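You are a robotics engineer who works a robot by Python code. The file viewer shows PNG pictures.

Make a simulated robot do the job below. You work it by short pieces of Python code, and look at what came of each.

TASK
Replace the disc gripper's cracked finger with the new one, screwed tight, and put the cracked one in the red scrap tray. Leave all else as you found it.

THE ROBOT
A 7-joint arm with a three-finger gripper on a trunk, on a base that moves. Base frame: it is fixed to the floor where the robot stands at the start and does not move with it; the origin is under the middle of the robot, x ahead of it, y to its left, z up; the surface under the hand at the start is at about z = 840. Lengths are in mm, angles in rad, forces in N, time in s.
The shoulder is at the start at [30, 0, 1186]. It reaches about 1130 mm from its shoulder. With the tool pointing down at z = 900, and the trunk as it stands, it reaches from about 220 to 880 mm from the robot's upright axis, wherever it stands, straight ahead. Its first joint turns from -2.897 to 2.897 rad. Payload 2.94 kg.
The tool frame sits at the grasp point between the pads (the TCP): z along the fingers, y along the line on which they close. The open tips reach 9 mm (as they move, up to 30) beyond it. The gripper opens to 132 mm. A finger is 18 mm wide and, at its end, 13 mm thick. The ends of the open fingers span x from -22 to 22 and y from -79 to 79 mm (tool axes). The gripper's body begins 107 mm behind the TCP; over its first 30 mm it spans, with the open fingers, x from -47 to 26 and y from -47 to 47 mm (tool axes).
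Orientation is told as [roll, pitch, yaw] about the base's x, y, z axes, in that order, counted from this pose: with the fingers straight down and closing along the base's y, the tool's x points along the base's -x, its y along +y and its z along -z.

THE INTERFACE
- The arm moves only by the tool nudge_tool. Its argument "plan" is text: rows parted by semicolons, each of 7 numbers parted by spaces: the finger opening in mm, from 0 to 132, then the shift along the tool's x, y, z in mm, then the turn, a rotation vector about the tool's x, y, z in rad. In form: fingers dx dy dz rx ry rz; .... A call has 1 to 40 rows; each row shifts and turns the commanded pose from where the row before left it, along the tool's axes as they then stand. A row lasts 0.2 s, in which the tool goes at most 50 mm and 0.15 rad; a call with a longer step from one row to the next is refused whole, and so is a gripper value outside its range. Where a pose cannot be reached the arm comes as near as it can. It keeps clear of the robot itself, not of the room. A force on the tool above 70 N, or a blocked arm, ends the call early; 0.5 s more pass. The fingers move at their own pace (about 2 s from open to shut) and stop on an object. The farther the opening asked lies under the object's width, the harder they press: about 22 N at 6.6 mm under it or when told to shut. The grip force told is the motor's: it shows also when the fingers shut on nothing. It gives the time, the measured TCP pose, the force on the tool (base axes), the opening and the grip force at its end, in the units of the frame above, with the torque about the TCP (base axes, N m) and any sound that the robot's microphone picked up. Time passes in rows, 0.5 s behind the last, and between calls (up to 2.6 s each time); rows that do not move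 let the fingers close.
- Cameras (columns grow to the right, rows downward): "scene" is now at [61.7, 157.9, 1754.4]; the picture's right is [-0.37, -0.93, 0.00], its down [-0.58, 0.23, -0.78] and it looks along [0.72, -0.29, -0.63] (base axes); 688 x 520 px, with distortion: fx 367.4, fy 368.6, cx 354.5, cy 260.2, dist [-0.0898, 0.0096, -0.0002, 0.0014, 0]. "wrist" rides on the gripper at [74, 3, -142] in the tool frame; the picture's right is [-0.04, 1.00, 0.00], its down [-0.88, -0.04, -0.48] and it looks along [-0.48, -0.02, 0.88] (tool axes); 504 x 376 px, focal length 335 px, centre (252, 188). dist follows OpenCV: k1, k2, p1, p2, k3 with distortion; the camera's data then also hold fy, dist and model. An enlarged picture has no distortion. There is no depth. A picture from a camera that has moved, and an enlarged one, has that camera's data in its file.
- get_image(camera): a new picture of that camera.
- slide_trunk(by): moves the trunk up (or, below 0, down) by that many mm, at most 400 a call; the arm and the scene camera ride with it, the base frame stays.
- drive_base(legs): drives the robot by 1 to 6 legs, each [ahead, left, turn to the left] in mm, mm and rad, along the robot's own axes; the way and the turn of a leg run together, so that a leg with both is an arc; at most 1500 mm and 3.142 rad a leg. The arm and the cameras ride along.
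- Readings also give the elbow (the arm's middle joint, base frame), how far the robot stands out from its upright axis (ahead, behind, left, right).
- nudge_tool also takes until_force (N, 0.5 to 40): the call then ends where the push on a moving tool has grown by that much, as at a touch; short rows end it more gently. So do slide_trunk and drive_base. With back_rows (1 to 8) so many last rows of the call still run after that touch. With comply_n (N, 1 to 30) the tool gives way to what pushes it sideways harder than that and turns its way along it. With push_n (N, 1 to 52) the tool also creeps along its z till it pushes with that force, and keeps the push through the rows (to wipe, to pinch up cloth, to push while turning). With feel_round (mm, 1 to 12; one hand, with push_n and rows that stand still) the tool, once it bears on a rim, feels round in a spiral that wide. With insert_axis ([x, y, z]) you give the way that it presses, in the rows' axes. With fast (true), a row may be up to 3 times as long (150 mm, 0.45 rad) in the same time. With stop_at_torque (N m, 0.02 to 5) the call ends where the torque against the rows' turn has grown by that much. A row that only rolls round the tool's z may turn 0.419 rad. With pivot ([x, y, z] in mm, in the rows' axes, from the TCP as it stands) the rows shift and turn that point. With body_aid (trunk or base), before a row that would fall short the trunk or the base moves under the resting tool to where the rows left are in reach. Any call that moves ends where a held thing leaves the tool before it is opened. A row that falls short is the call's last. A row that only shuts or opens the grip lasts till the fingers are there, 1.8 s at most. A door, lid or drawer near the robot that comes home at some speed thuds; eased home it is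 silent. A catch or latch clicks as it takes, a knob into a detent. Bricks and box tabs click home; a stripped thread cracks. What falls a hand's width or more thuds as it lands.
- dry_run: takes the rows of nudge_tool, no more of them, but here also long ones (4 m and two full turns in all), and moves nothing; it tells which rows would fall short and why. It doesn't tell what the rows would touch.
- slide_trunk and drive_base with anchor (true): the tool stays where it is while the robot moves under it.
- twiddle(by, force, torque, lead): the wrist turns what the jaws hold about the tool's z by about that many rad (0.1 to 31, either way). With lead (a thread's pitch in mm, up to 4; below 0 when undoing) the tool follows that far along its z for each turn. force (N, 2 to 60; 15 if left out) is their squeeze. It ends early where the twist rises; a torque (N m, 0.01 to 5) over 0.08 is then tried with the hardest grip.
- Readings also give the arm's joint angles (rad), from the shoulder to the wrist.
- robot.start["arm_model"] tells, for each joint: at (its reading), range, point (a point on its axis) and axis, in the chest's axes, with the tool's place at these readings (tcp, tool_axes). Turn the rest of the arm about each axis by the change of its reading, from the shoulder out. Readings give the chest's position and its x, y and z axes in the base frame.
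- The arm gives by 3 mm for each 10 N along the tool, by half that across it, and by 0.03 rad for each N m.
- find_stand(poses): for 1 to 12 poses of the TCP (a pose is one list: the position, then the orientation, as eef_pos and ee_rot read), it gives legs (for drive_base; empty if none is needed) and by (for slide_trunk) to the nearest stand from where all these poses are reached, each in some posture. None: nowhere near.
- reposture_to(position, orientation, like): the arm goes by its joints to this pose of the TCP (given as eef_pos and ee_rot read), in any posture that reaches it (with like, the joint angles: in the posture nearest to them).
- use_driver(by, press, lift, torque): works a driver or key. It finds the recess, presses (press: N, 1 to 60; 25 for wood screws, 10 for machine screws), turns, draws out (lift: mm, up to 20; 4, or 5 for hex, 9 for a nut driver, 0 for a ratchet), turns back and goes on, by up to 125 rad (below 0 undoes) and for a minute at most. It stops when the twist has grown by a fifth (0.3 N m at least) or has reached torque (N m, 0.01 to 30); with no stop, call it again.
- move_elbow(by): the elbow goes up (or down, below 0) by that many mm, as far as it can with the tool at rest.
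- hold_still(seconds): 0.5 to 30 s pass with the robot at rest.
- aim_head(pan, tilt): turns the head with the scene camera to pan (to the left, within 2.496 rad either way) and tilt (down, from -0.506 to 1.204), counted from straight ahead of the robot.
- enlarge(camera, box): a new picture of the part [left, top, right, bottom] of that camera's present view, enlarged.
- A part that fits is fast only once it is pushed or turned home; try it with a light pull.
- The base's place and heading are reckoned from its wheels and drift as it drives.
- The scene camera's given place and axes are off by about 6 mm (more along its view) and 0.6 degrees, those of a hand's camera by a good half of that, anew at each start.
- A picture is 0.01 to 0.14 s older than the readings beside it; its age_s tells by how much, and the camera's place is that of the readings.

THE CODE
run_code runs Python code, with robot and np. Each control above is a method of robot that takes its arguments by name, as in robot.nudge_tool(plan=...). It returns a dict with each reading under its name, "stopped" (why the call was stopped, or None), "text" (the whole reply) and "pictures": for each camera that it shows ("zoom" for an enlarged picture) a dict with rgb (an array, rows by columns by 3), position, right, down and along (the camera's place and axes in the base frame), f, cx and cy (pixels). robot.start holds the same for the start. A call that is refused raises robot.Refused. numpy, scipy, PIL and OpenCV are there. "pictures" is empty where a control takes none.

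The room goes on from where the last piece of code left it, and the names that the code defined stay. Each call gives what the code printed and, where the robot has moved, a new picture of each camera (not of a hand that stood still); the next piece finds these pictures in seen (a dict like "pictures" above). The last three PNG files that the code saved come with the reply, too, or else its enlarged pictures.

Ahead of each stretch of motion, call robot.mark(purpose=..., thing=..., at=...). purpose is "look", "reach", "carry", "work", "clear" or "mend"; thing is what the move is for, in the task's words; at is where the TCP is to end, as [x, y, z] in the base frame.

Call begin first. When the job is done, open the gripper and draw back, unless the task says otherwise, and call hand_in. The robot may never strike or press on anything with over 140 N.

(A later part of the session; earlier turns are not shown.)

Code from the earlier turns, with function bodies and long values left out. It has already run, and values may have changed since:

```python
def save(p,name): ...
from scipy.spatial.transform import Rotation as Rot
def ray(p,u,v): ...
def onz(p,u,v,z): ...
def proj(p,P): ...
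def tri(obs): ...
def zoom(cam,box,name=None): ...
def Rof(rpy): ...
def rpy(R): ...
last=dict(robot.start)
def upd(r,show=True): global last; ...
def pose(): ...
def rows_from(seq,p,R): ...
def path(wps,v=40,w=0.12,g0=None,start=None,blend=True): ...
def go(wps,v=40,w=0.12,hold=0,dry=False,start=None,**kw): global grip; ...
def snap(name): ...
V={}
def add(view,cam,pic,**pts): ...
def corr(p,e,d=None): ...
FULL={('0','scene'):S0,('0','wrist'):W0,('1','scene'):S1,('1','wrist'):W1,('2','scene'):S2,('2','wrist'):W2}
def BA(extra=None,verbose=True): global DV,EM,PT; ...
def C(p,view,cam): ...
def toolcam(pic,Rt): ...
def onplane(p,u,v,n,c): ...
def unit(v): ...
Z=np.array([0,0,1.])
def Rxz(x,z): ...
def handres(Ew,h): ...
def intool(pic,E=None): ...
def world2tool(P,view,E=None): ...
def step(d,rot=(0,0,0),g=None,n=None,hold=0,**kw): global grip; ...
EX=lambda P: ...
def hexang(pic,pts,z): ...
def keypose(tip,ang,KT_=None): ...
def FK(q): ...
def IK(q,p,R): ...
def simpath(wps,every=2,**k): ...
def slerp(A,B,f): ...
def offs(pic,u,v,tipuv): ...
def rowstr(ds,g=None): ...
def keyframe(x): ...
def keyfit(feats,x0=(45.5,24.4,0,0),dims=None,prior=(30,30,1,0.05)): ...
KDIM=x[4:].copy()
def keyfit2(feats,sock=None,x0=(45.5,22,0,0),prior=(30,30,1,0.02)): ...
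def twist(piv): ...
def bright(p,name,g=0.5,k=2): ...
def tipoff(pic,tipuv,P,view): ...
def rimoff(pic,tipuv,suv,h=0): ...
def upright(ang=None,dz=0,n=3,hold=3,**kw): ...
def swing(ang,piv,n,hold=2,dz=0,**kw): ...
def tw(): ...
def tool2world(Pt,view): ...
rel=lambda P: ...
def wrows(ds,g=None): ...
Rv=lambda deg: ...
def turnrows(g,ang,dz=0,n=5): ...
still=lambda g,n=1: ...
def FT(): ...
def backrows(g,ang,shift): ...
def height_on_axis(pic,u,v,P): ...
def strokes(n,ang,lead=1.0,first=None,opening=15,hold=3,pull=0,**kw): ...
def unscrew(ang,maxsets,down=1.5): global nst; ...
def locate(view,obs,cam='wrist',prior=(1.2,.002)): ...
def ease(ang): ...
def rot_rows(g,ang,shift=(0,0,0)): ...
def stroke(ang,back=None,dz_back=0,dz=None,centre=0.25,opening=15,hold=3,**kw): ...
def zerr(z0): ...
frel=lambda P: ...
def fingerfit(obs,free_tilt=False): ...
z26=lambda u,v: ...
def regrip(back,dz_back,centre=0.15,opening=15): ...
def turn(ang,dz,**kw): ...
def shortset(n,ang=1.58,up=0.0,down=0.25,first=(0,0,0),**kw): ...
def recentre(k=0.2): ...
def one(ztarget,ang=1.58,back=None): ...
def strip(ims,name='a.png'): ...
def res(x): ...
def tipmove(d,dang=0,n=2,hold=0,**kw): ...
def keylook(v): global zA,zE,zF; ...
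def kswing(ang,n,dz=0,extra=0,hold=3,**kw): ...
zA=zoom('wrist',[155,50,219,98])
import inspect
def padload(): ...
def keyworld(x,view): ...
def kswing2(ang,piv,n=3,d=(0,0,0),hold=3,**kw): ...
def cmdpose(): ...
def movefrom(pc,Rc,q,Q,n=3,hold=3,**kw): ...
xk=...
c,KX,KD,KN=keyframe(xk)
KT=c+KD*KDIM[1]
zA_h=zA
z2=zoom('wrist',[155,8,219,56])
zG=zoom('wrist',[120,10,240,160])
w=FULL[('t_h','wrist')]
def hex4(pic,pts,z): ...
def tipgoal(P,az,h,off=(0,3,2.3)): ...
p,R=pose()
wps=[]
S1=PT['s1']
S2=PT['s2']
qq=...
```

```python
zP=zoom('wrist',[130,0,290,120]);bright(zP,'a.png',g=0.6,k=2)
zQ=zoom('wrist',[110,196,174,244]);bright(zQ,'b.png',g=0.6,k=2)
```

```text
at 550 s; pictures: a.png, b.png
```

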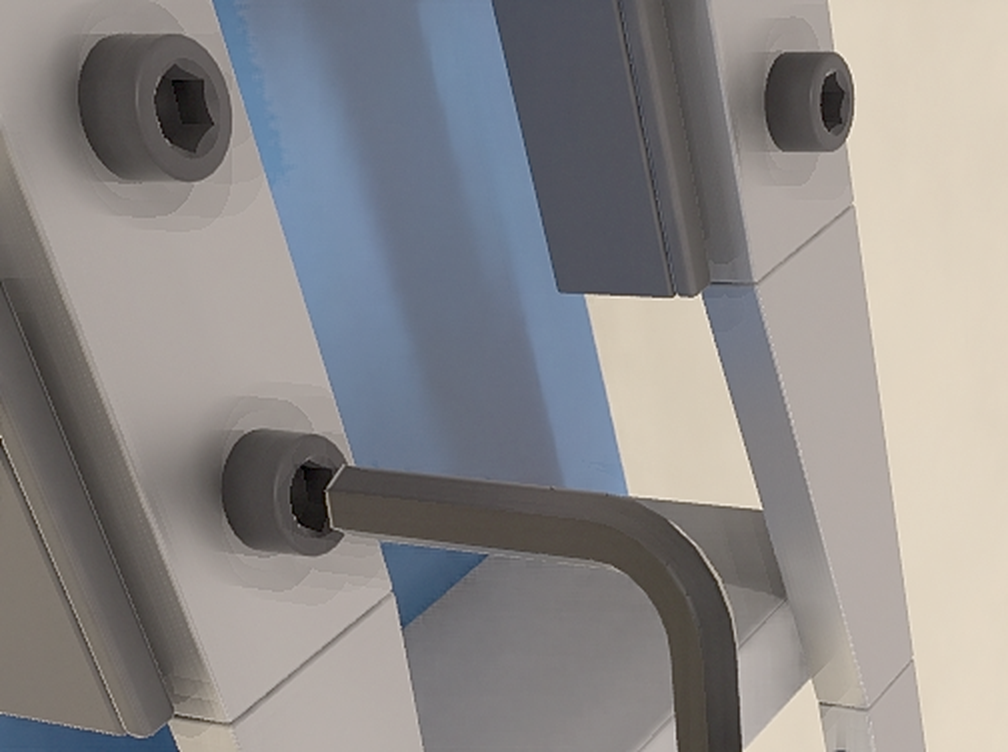

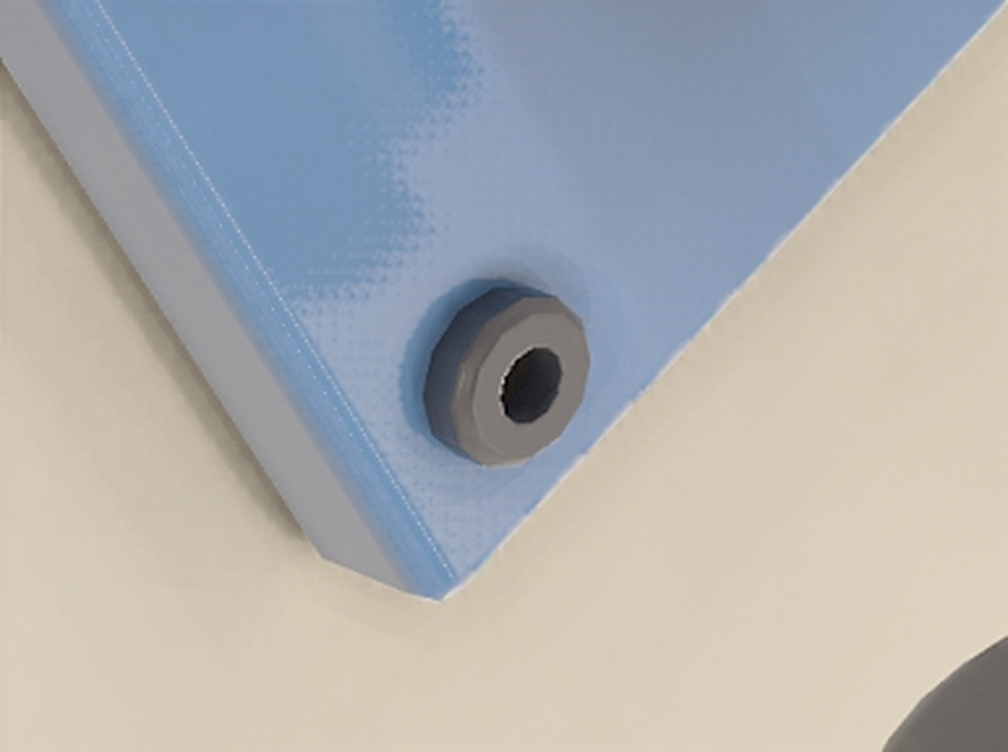

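```python
locate('t_i',[('s2',zA,397/2,455.5/2),('s1',zP,187.5/2,107/2),('f2',zP,836/2,102/2),('p1',zQ,531/2,384/2)],prior=(3,.003))
sk=world2tool(PT['s2'],'t_i');o=np.array([KX,KN,KD])@(sk-KT);print('offset',o)
keyworld(xk,'t_i')
# reference: same measure in the lifted view over s1
print(np.array([KX,KN,KD])@(world2tool(PT['s1'],'t_h')-KT))
t=intool(zA)
for dn in (0,1,2,3):
  for dd in (2,3,4,5):
    P=KT+dn*KN+dd*KD;print(dn,dd,2*proj(t,P),2*(proj(t,P-5*KX)-proj(t,P+5*KX))[1])
```

```text
view t_i [ 0.71 -0.18 -1.13] [ 0.22  0.01 -0.49] res [-0.87 -0.63  1.02  0.14  0.17  0.46 -0.39  0.27]
offset [ 0.37 -0.1   3.26]
key azimuth 247.96 short arm dir [ 0.  0. -1.] tip [649.44 -20.42 917.69]
[-0.23 -1.82  7.99]
0 2 [427.75 467.91] 310.62113206919867
0 3 [404.56 465.25] 309.88064295597337
0 4 [381.49 462.6 ] 309.1436352230726
0 5 [358.54 459.97] 308.41008473117154
1 2 [447.81 460.59] 309.55414102521195
1 3 [424.66 457.96] 308.81861149823453
1 4 [401.63 455.34] 308.08652945577046
1 5 [378.73 452.74] 307.35787105953045
2 2 [467.7  453.33] 308.4941432417404
2 3 [444.6  450.73] 307.76352634872364
2 4 [421.61 448.14] 307.0363234513786
2 5 [398.75 445.57] 306.31251100824556
3 2 [487.43 446.13] 307.44107480640264
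3 3 [464.37 443.56] 306.7153241314086
3 4 [441.43 441.  ] 305.9929543649441
3 5 [418.6  438.46] 305.27394225821854
at 550 s; pictures: none, as the robot has not moved
```

```python
p,R=pose()
robot.mark(purpose='reach',thing='hex key into the outer screw',at=list(map(float,p-Z*7.5)))
D=[0.3*KX+0.5*KN+1.0*KD,1.0*KD]+[0.7*KD]*10
rows=['0 %.3f %.3f %.3f 0 0 0'%tuple(d) for d in D]
upd(robot.nudge_tool(plan=';'.join(rows),until_force=3))
keylook('t_j')
```

```text
t 552.7 pos [617.6, -52.0, 957.6] rot [1.04, -0.031, -2.009] F [-0.7, -1.8, 2.2] M [0.03, -0.04, -0.03] w 5.2 gf 21.0 stop stopped in row 10: the force on the tool changed by as much as was asked; the commanded pose now lies on the row's line, as far along as the tool got
t_j cam in tool [  74.83    3.5  -142.69]
at 553 s; pictures: scene, wrist, a.png, b.png
```

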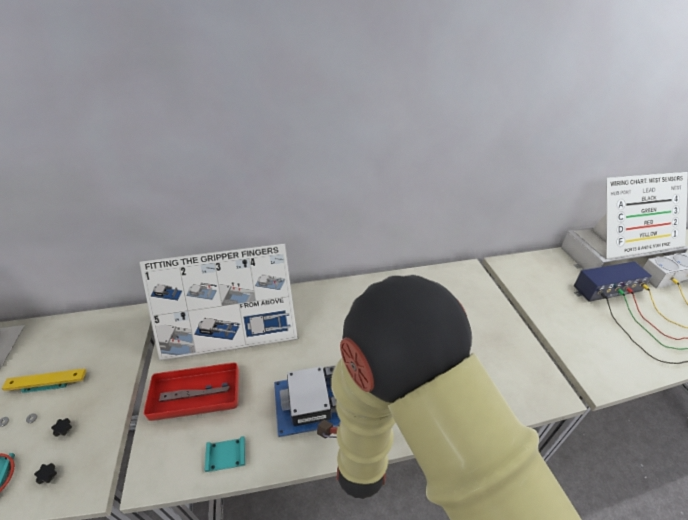

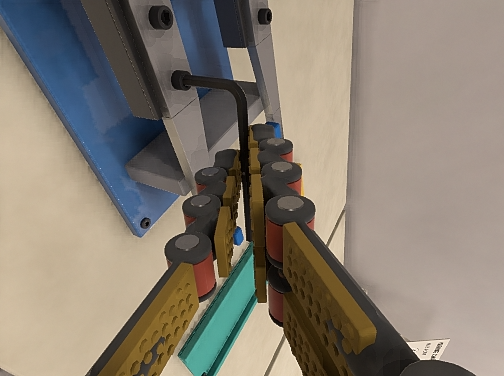

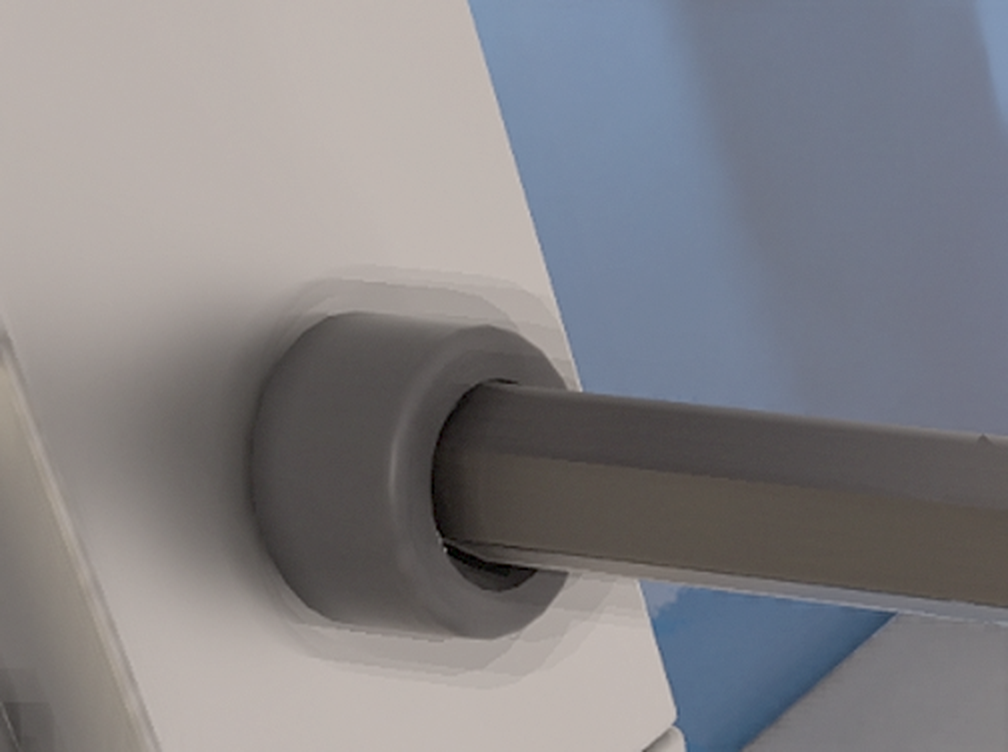

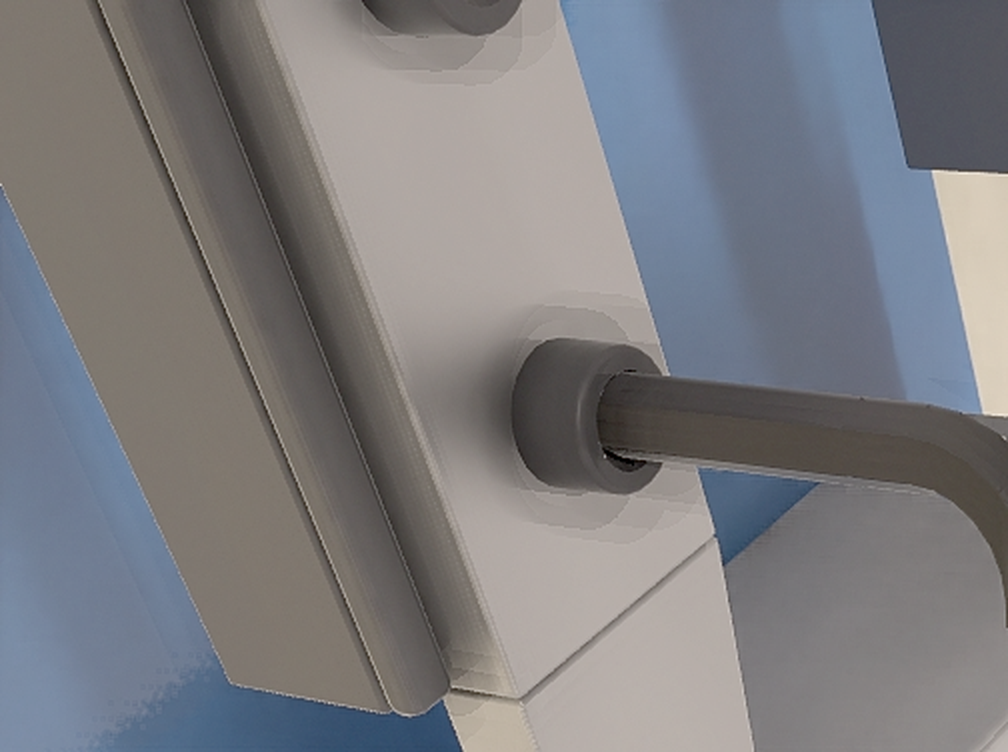

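```python
p,R=pose()
robot.mark(purpose='reach',thing='hex key into the outer screw',at=list(map(float,p-Z*3)))
D=[-0.7*KX+0.2*KD,0.3*KD]+[0.6*KD]*8
rows=['0 %.3f %.3f %.3f 0 0 0'%tuple(d) for d in D]
upd(robot.nudge_tool(plan=';'.join(rows),until_force=3.5));twist(KT)
keylook('t_k')
```

```text
t 554.3 pos [617.3, -51.9, 957.5] rot [1.045, -0.028, -2.011] F [0.2, -0.9, 2.1] M [0.02, -0.12, -0.09] w 5.2 gf 20.8 stop stopped in row 5: the force on the tool changed by as much as was asked; the commanded pose now lies on the row's line, as far along as the tool got
   F tool(radial,normal,down) [-0.75  0.53 -2.1 ] twist about screw -0.05 couple -0.09 azimuth 244.8
t_k cam in tool [  75.48    2.5  -141.42]
at 554 s; pictures: scene, wrist, a.png, b.png
```

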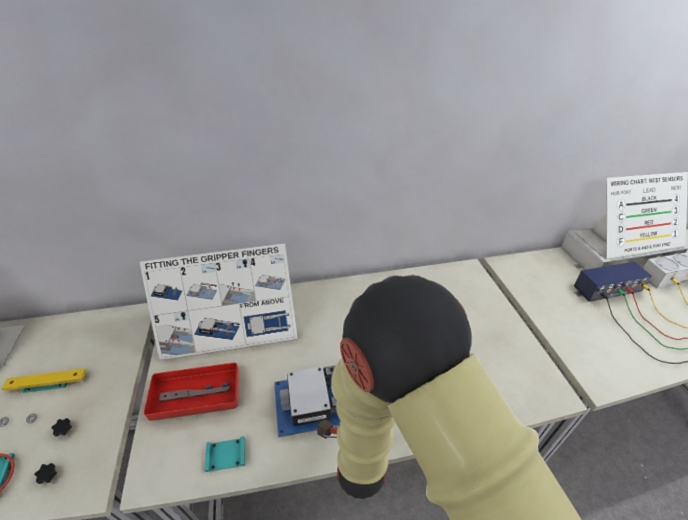

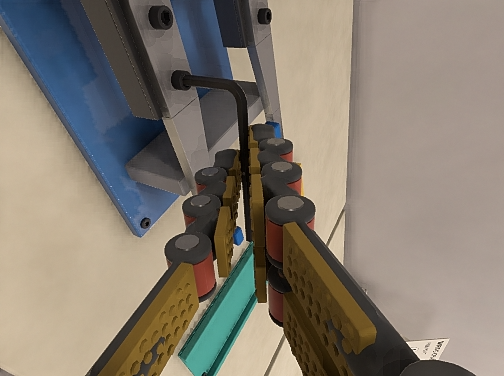

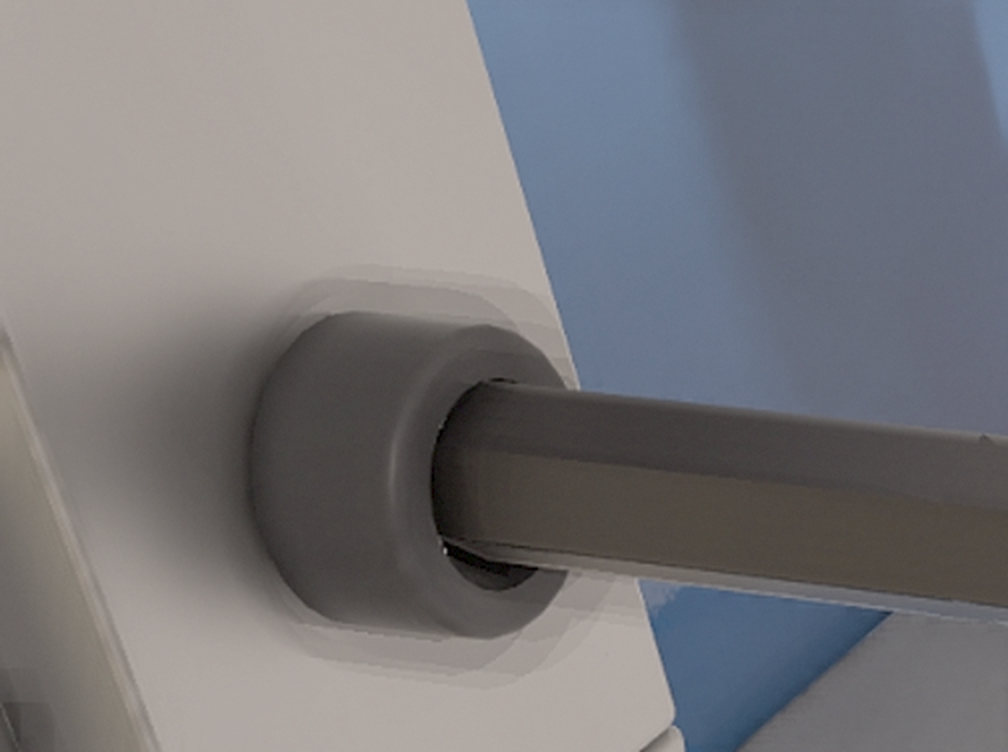

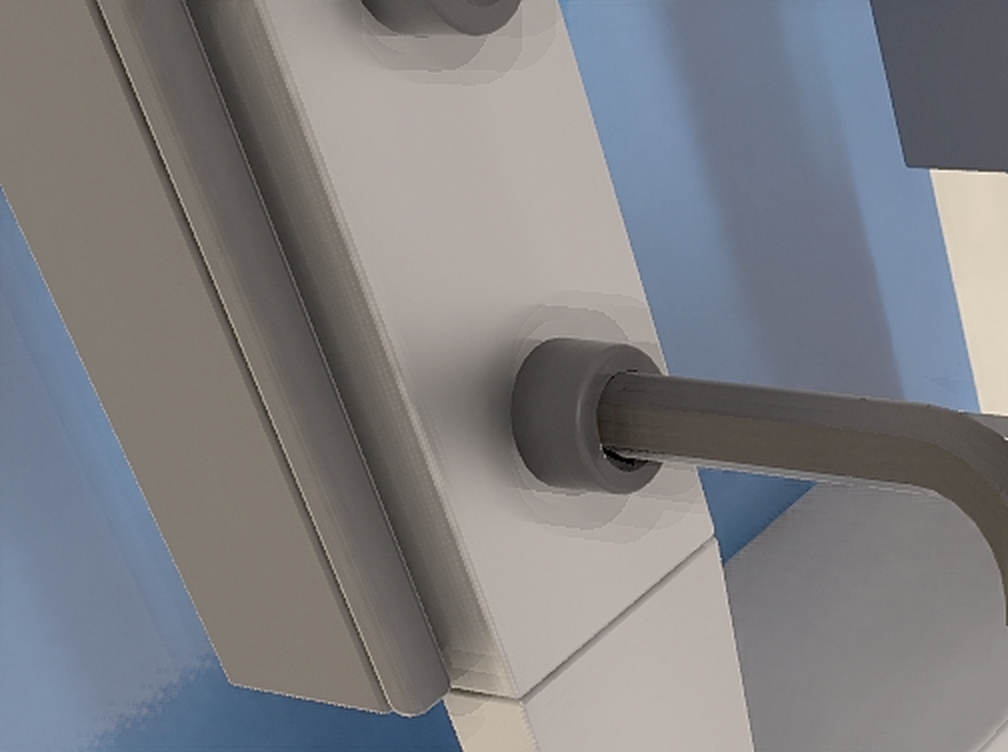

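```python
p,R=pose();up=R.T@Z
robot.mark(purpose='reach',thing='hex key into the outer screw',at=list(map(float,p-Z*3)))
rows=['0 %.3f %.3f %.3f %.4f %.4f %.4f'%(*d,*(up*a)) for d,a in [(-0.55*KX+0.25*KN-0.2*KD,0.02),(-0.55*KX+0.25*KN,0.02)]+[(0.5*KD,0)]*9]
upd(robot.nudge_tool(plan=';'.join(rows),pivot=KT.tolist(),until_force=4));twist(KT)
keylook('t_l')
```

```text
t 557.2 pos [618.2, -54.2, 954.4] rot [1.045, -0.029, -1.964] F [-1.2, 1.3, 1.2] M [0.18, -0.05, 0.1] w 5.2 gf 20.8 stop stopped in row 11: the force on the tool changed by as much as was asked; the commanded pose now lies on the row's line, as far along as the tool got
   F tool(radial,normal,down) [ 0.83 -1.56 -1.2 ] twist about screw 0.02 couple 0.10 azimuth 247.5
t_l cam in tool [  73.6     4.08 -141.33]
at 557 s; pictures: scene, wrist, a.png, b.png
```

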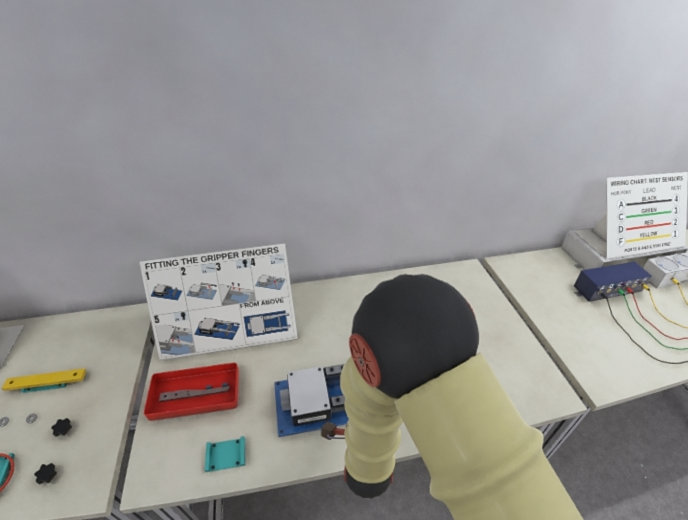

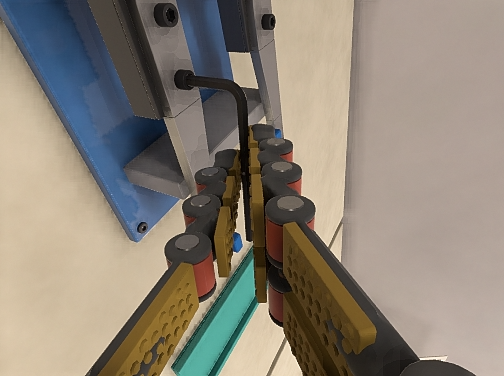

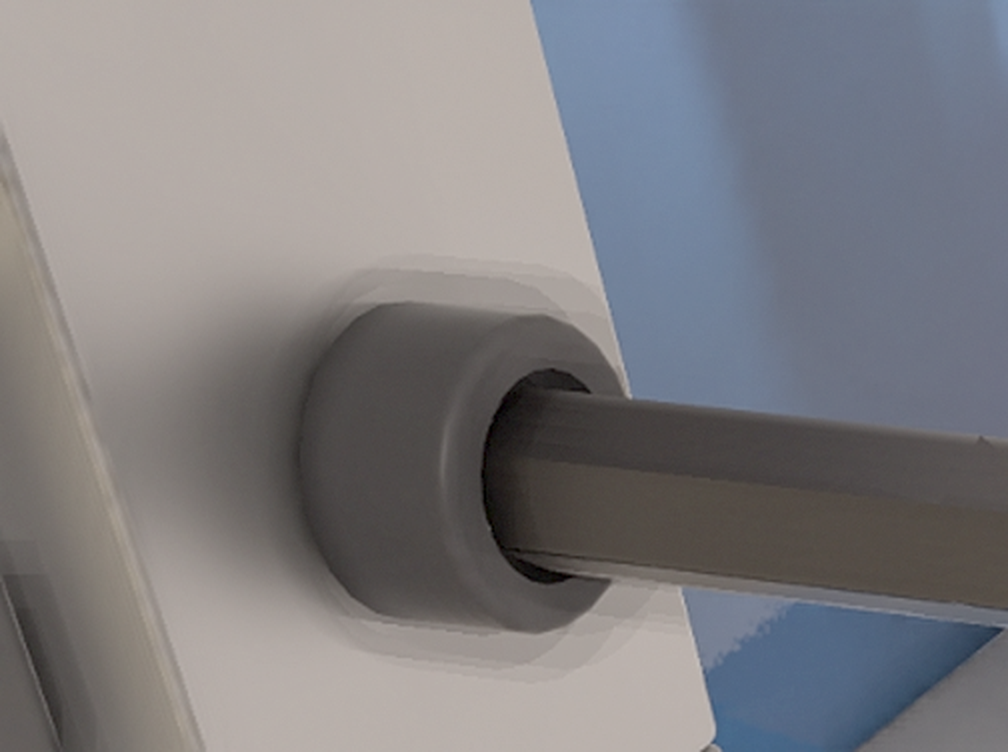

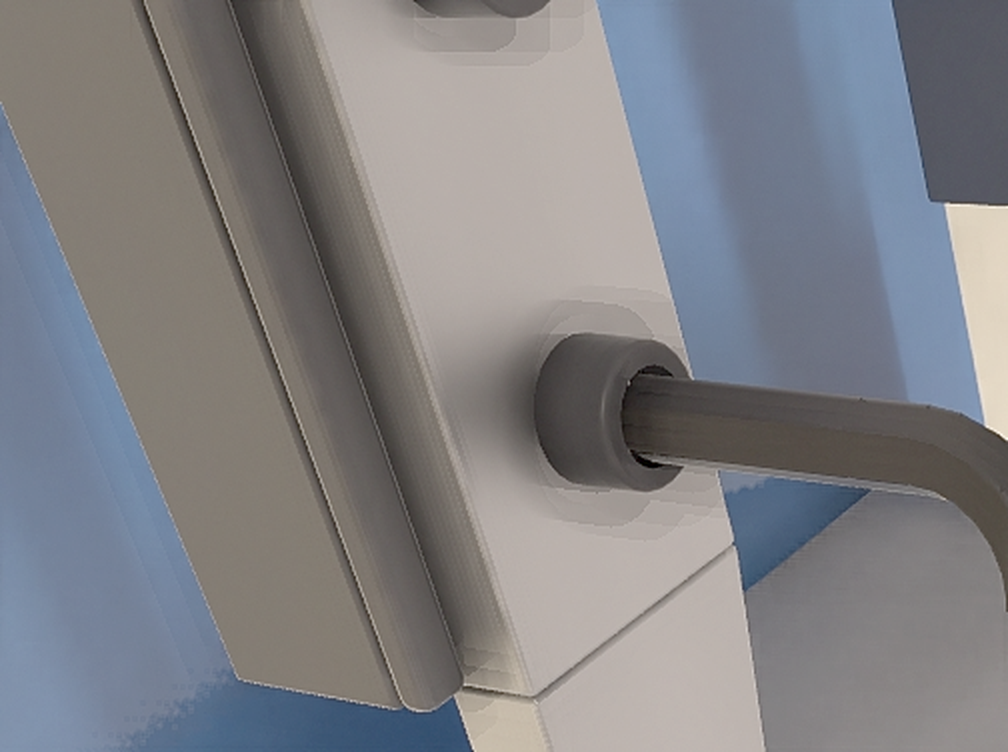

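```python
KT0=np.array([43.39,-29.23,41.06])
for v,k,s in [('51',KT0,'s1'),('t_g',KT,'s1'),('t_l',KT,'s2')]:
    p_,R_=V[v]['pose'];e=p_+R_@k-PT[s];print(v,e,np.array([KX,KN,KD])@(R_.T@e))
```

```text
51 [ 1.62 -3.85 -6.83] [-0.83  4.06  6.85]
t_g [-3.04 -0.35 -5.21] [-1.58  2.5   5.27]
t_l [ 2.58 -2.85 -6.11] [-1.84  3.36  6.12]
at 557 s; pictures: none, as the robot has not moved
```

```python
PIV=KT+1.4*KX-3.2*KN-3*KD
p,R=pose();SC=(p+R@PIV)[:2]
def swingpt(ang):
    p,R=pose();S=p+R@PIV;return list(map(float,S+Rot.from_rotvec(Z*ang).as_matrix()@(p-S)))
robot.mark(purpose='work',thing='outer screw of the new finger',at=swingpt(-1.05))
kswing2(-1.05,PIV,n=12,until_force=13)
keylook('t_m');zC=zoom('wrist',[175,120,335,260]);bright(zC,'c.png',g=0.6,k=2)
```

```text
t 560.4 pos [605.0, -11.9, 954.6] rot [1.04, -0.029, -3.017] F [1.3, 1.0, 0.9] M [0.0, -0.14, 0.06] w 5.2 gf 21.4 stop None
pad F [ 1.9   0.62 -0.65] pad M [-0.    0.08  0.09] | about screw [-0.01 -0.02  0.02]
t_m cam in tool [  74.58    2.6  -142.54]
at 560 s; pictures: scene, wrist, a.png, b.png, c.png
```

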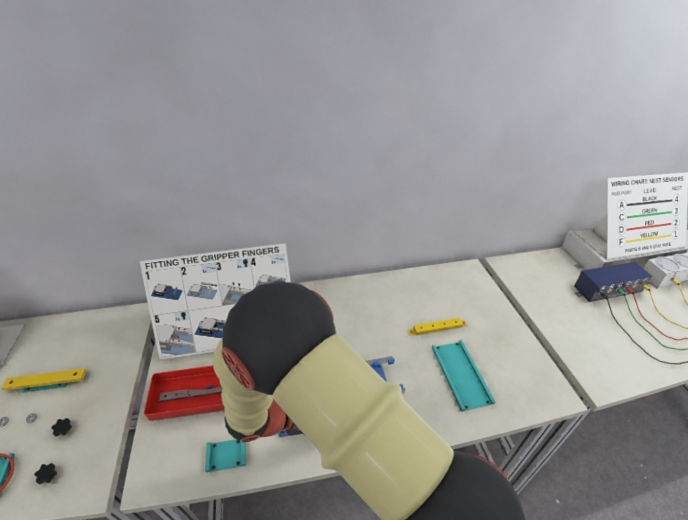

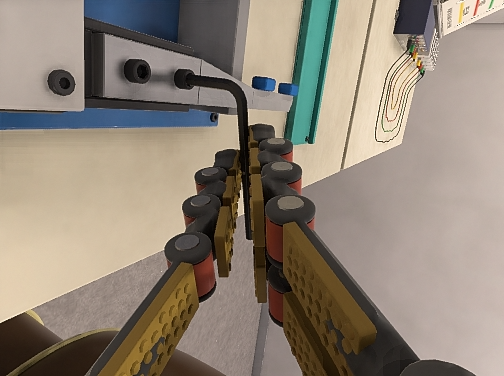

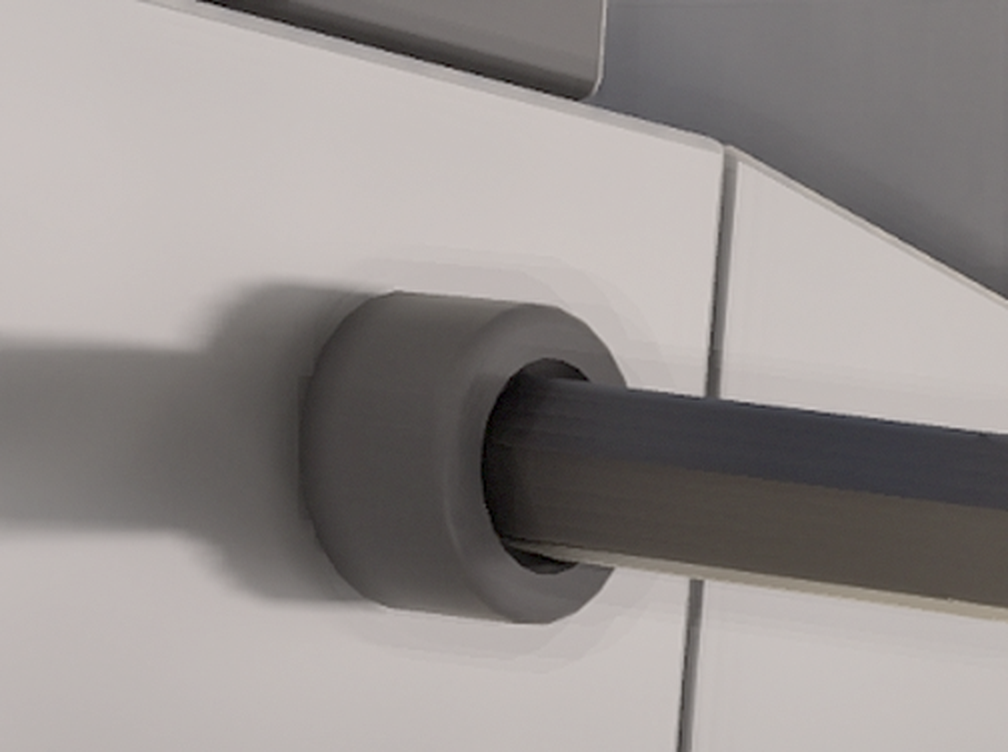

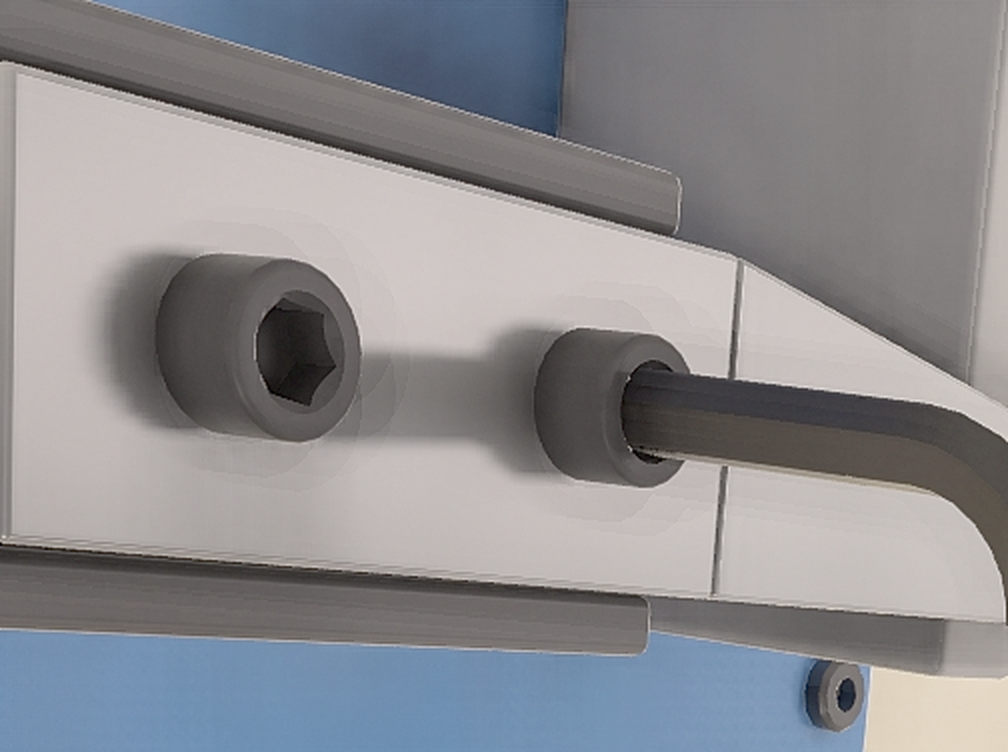

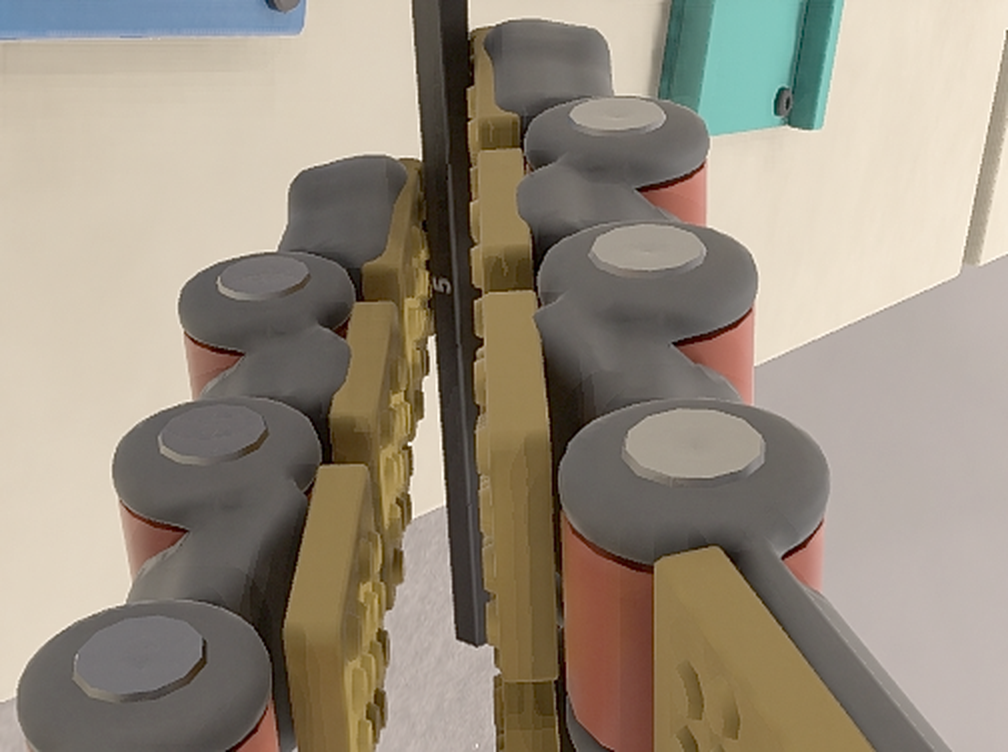

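```python
p,R=pose();SC=(p+R@PIV)[:2]
robot.mark(purpose='work',thing='outer screw of the new finger',at=swingpt(-1.1))
kswing2(-1.1,PIV,n=12,until_force=14)
keylook('t_n');zC=zoom('wrist',[175,120,335,260]);bright(zC,'c.png',g=0.6,k=2)
```

```text
t 563.6 pos [638.7, 24.5, 954.4] rot [1.043, -0.038, 2.161] F [-2.2, 2.3, -1.0] M [0.14, 0.07, -0.04] w 5.2 gf 21.0 stop None
pad F [-3.27 -0.45  1.04] pad M [ 0.01 -0.03 -0.11] | about screw [ 0.   -0.04  0.05]
t_n cam in tool [  74.31    1.98 -143.69]
at 564 s; pictures: scene, wrist, a.png, b.png, c.png
```

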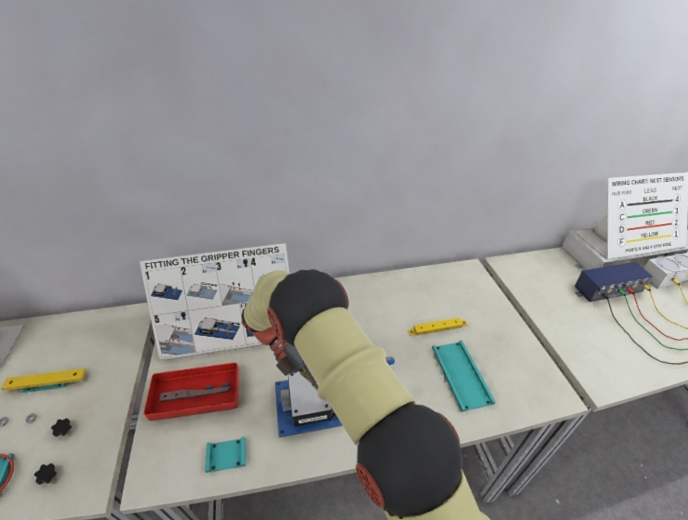

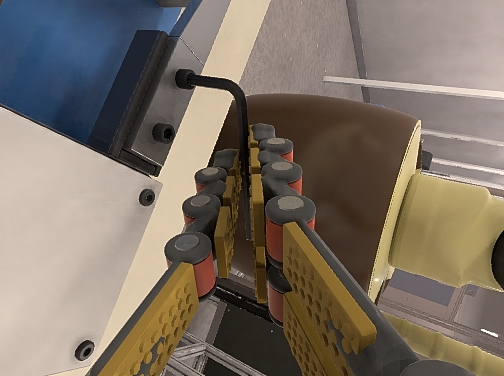

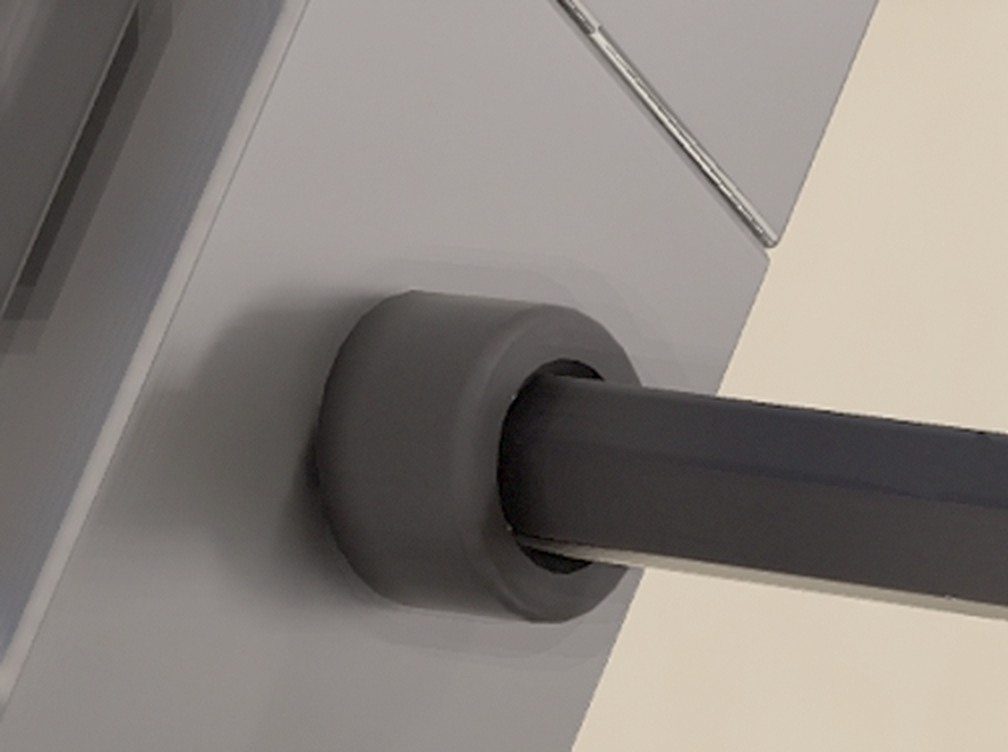

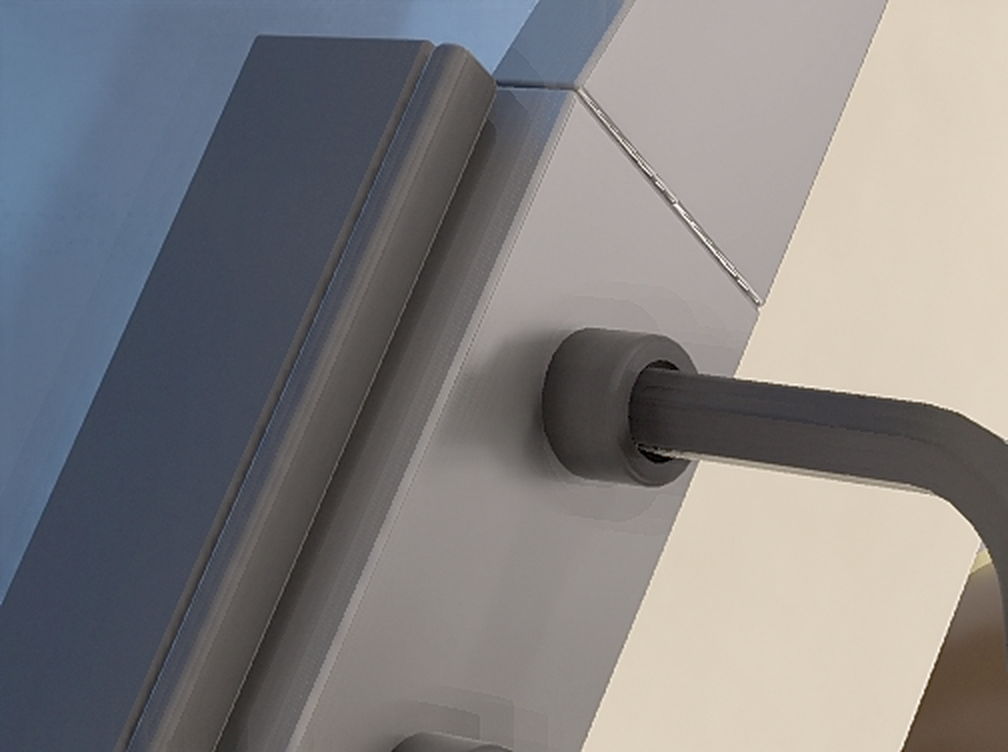

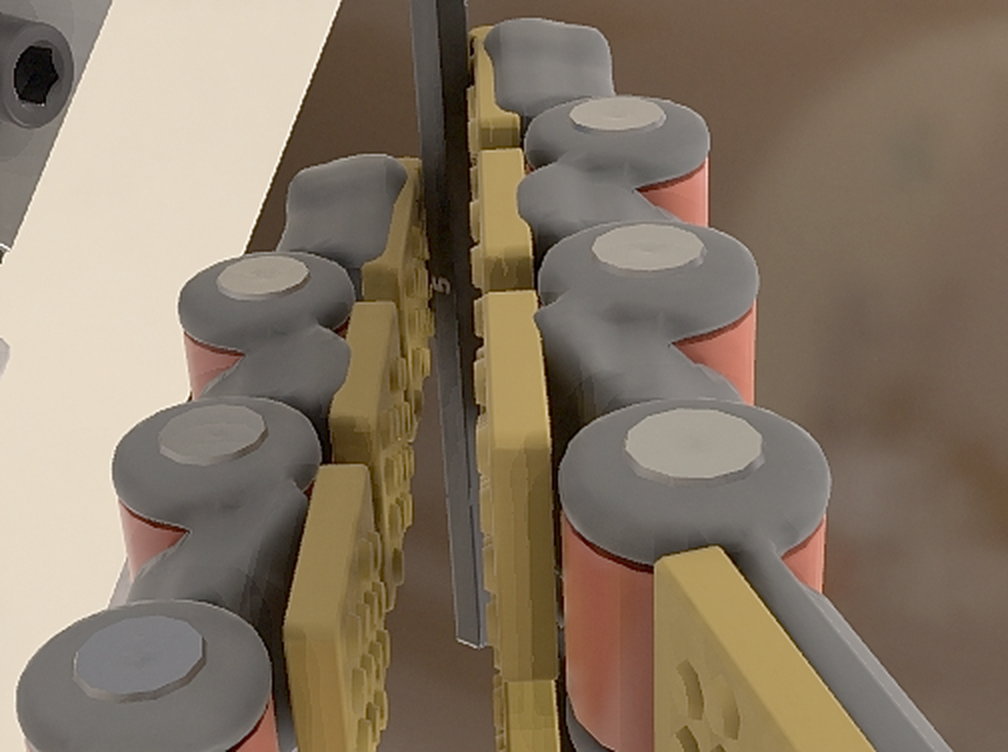

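```python
p,R=pose();up=R.T@Z
robot.mark(purpose='clear',thing='hex key out of the outer screw for a second stroke',at=list(map(float,p+Z*9)))
rows=['0 %.3f %.3f %.3f %.4f %.4f %.4f'%(*d,*(up*a)) for d,a in [(-0.5*KX+0.2*KN,0.04),(-0.4*KX+0.2*KN+0.7*up,0.04),(up*1.5,0),(up*2,0),(up*2.5,0),(up*2.5,0)]]
upd(robot.nudge_tool(plan=';'.join(rows),pivot=PIV.tolist(),until_force=10))
keylook('t_o');zG=zoom('wrist',[110,55,230,205]);bright(zG,'b.png',g=0.6,k=2);zC=zoom('wrist',[175,120,335,260]);bright(zC,'c.png',g=0.6,k=2)
```

```text
t 565.2 pos [634.7, 23.5, 961.8] rot [1.04, -0.029, 2.242] F [-0.1, -0.7, -1.1] M [0.01, -0.02, 0.03] w 5.2 gf 21.2 stop None
t_o cam in tool [  74.03    4.43 -143.13]
at 565 s; pictures: scene, wrist, a.png, b.png, c.png
```

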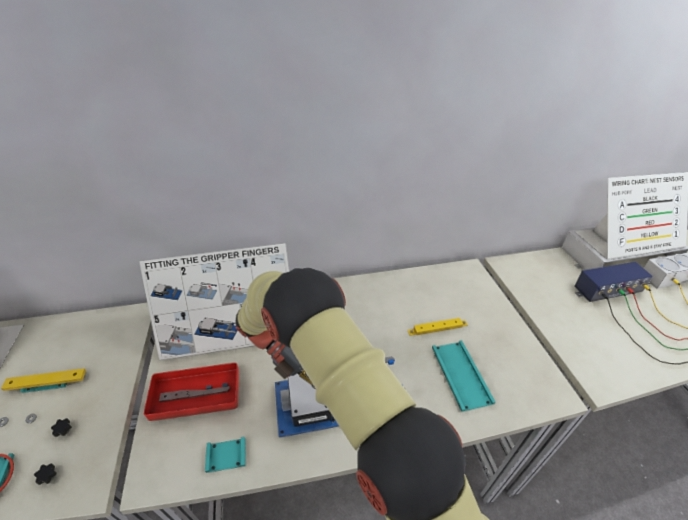

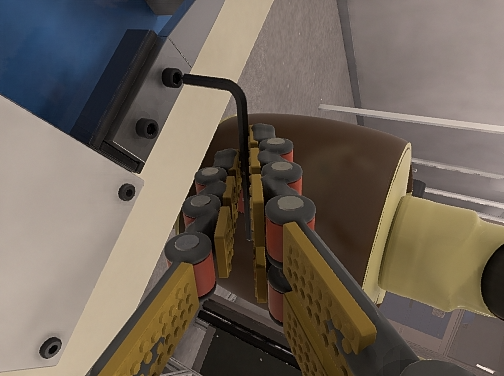

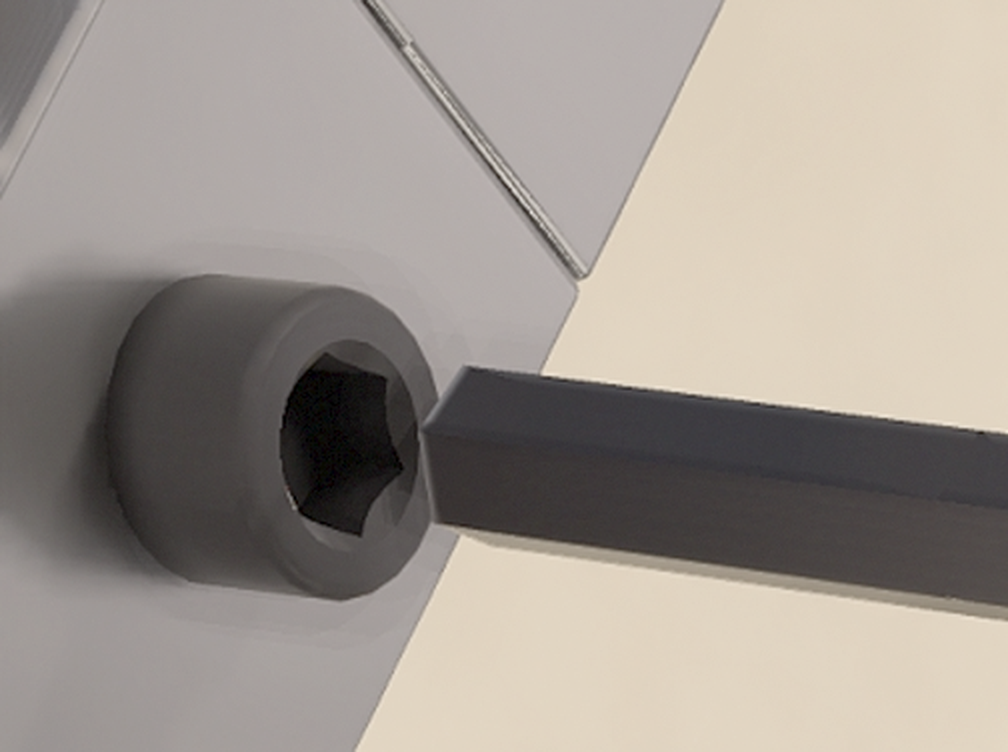

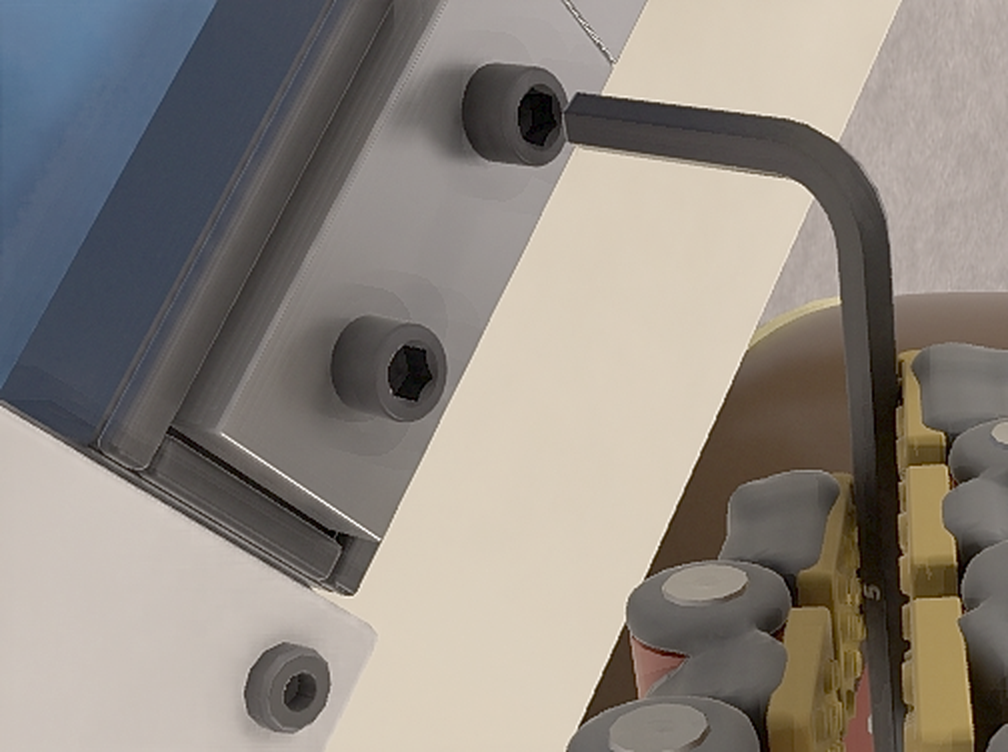

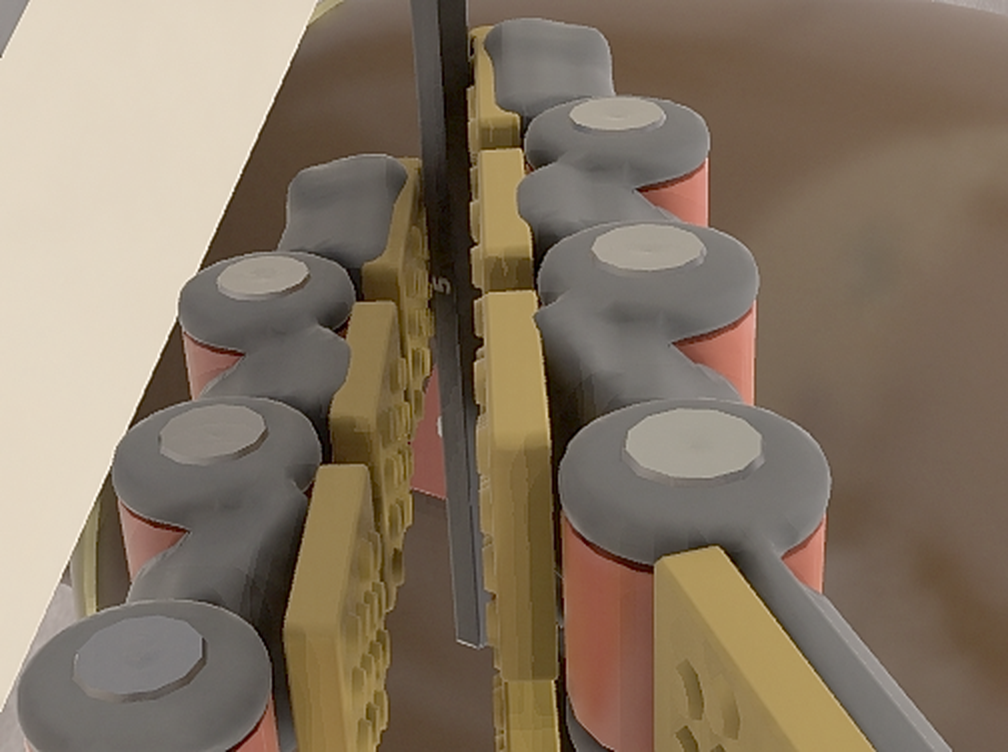

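```python
xk=keyfit2([('label',zC,441/2,284/2),('long',zC,473/2,645/2),('tip',zA,483.5/2,456.5/2),('axis',zA,980/2,524/2)],prior=(30,30,1,1))
KTprev=KT.copy()
c,KX,KD,KN=keyframe(xk);KT=c+KD*KDIM[1];print(KT,KTprev)
w=FULL[('t_o','wrist')]
locate('t_o',[('s2',zA,348/2,442/2),('s1',zG,413/2,373/2),('c2',zG,299/2,691/2),('c1',w,53,347.5)],prior=(3,.003))
hex4(C(zA,'t_o','wrist'),[(325,352),(386,377),(403,467),(361,536)],914.1)
keyworld(xk,'t_o')
print('offset',np.array([KX,KN,KD])@(world2tool(PT['s2'],'t_o')-KT))
# head height from the image: top-face centre against the finger's cross groove
cz=C(zA,'t_o','wrist');print('groove end',onz(cz,578/2,284/2,908.55),'socket at 914.4',onz(cz,348/2,442/2,914.4))
cz=C(z2,'t_h','wrist');print('before: groove end',onz(cz,764/2,240/2,908.55),'socket at 914.4',onz(cz,586/2,365/2,914.4))
```

```text
corner [42.27  0.   21.83] pitch,roll [ 4.61 -1.04] z at grip 25.225248344299132 res [-0.5  -0.2   0.06 -0.01 -0.03  0.12 -0.11 -0.01  0.08 -0.02]
[ 43.67 -28.91  39.17] [ 43.22 -29.11  39.19]
view t_o [-0.7  -0.42 -1.51] [-0.16 -0.08 -0.21] res [-0.17  0.2   2.45  0.53 -2.49 -1.02  0.52  0.41]
[649.31 -20.02 914.1 ] [14.05 14.02 14.7  14.05] [2.97 2.97 2.94 2.97]
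key azimuth 132.49 short arm dir [-0.   -0.02 -1.  ] tip [647.31 -20.94 917.92]
offset [ 0.76 -2.28  3.46]
groove end [635.57 -33.17 908.55] socket at 914.4 [649.45 -20.07 914.4 ]
before: groove end [635.85 -33.05 908.55] socket at 914.4 [649.21 -20.2  914.4 ]
at 565 s; pictures: none, as the robot has not moved
```

```python
p,R=pose();wps=[]
for f,h in [(0.15,6),(0.35,7),(0.55,7),(0.8,6),(1,3.5)]:
    q,Q=tipgoal(S2,132.5+(253-132.5)*f,h,off=(-1.0,3.0,2.8));wps.append((q,Q,None))
print(wps[-1][0])
go(wps,v=25,w=0.12,dry=True)
robot.mark(purpose='carry',thing='hex key back over the outer screw',at=list(map(float,wps[-1][0])))
go(wps,v=25,w=0.12,hold=1);print(last['joint angles'])
keylook('t_p');zP=zoom('wrist',[130,0,290,120]);bright(zP,'b.png',g=0.6,k=2);zQ=zoom('wrist',[110,205,174,253]);bright(zQ,'c.png',g=0.6,k=2)
```

```text
[619.65 -54.19 961.84]
every row is in reach
t 569.6 pos [620.1, -54.1, 964.5] rot [1.031, -0.043, -1.934] F [0.0, 0.8, -0.1] M [0.0, 0.01, 0.01] w 5.2 gf 20.6 stop None
[-0.129, -0.084, 0.979, 2.192, -2.608, 0.984, -1.649]
t_p cam in tool [  74.95    1.97 -141.65]
at 570 s; pictures: scene, wrist, a.png, b.png, c.png
```

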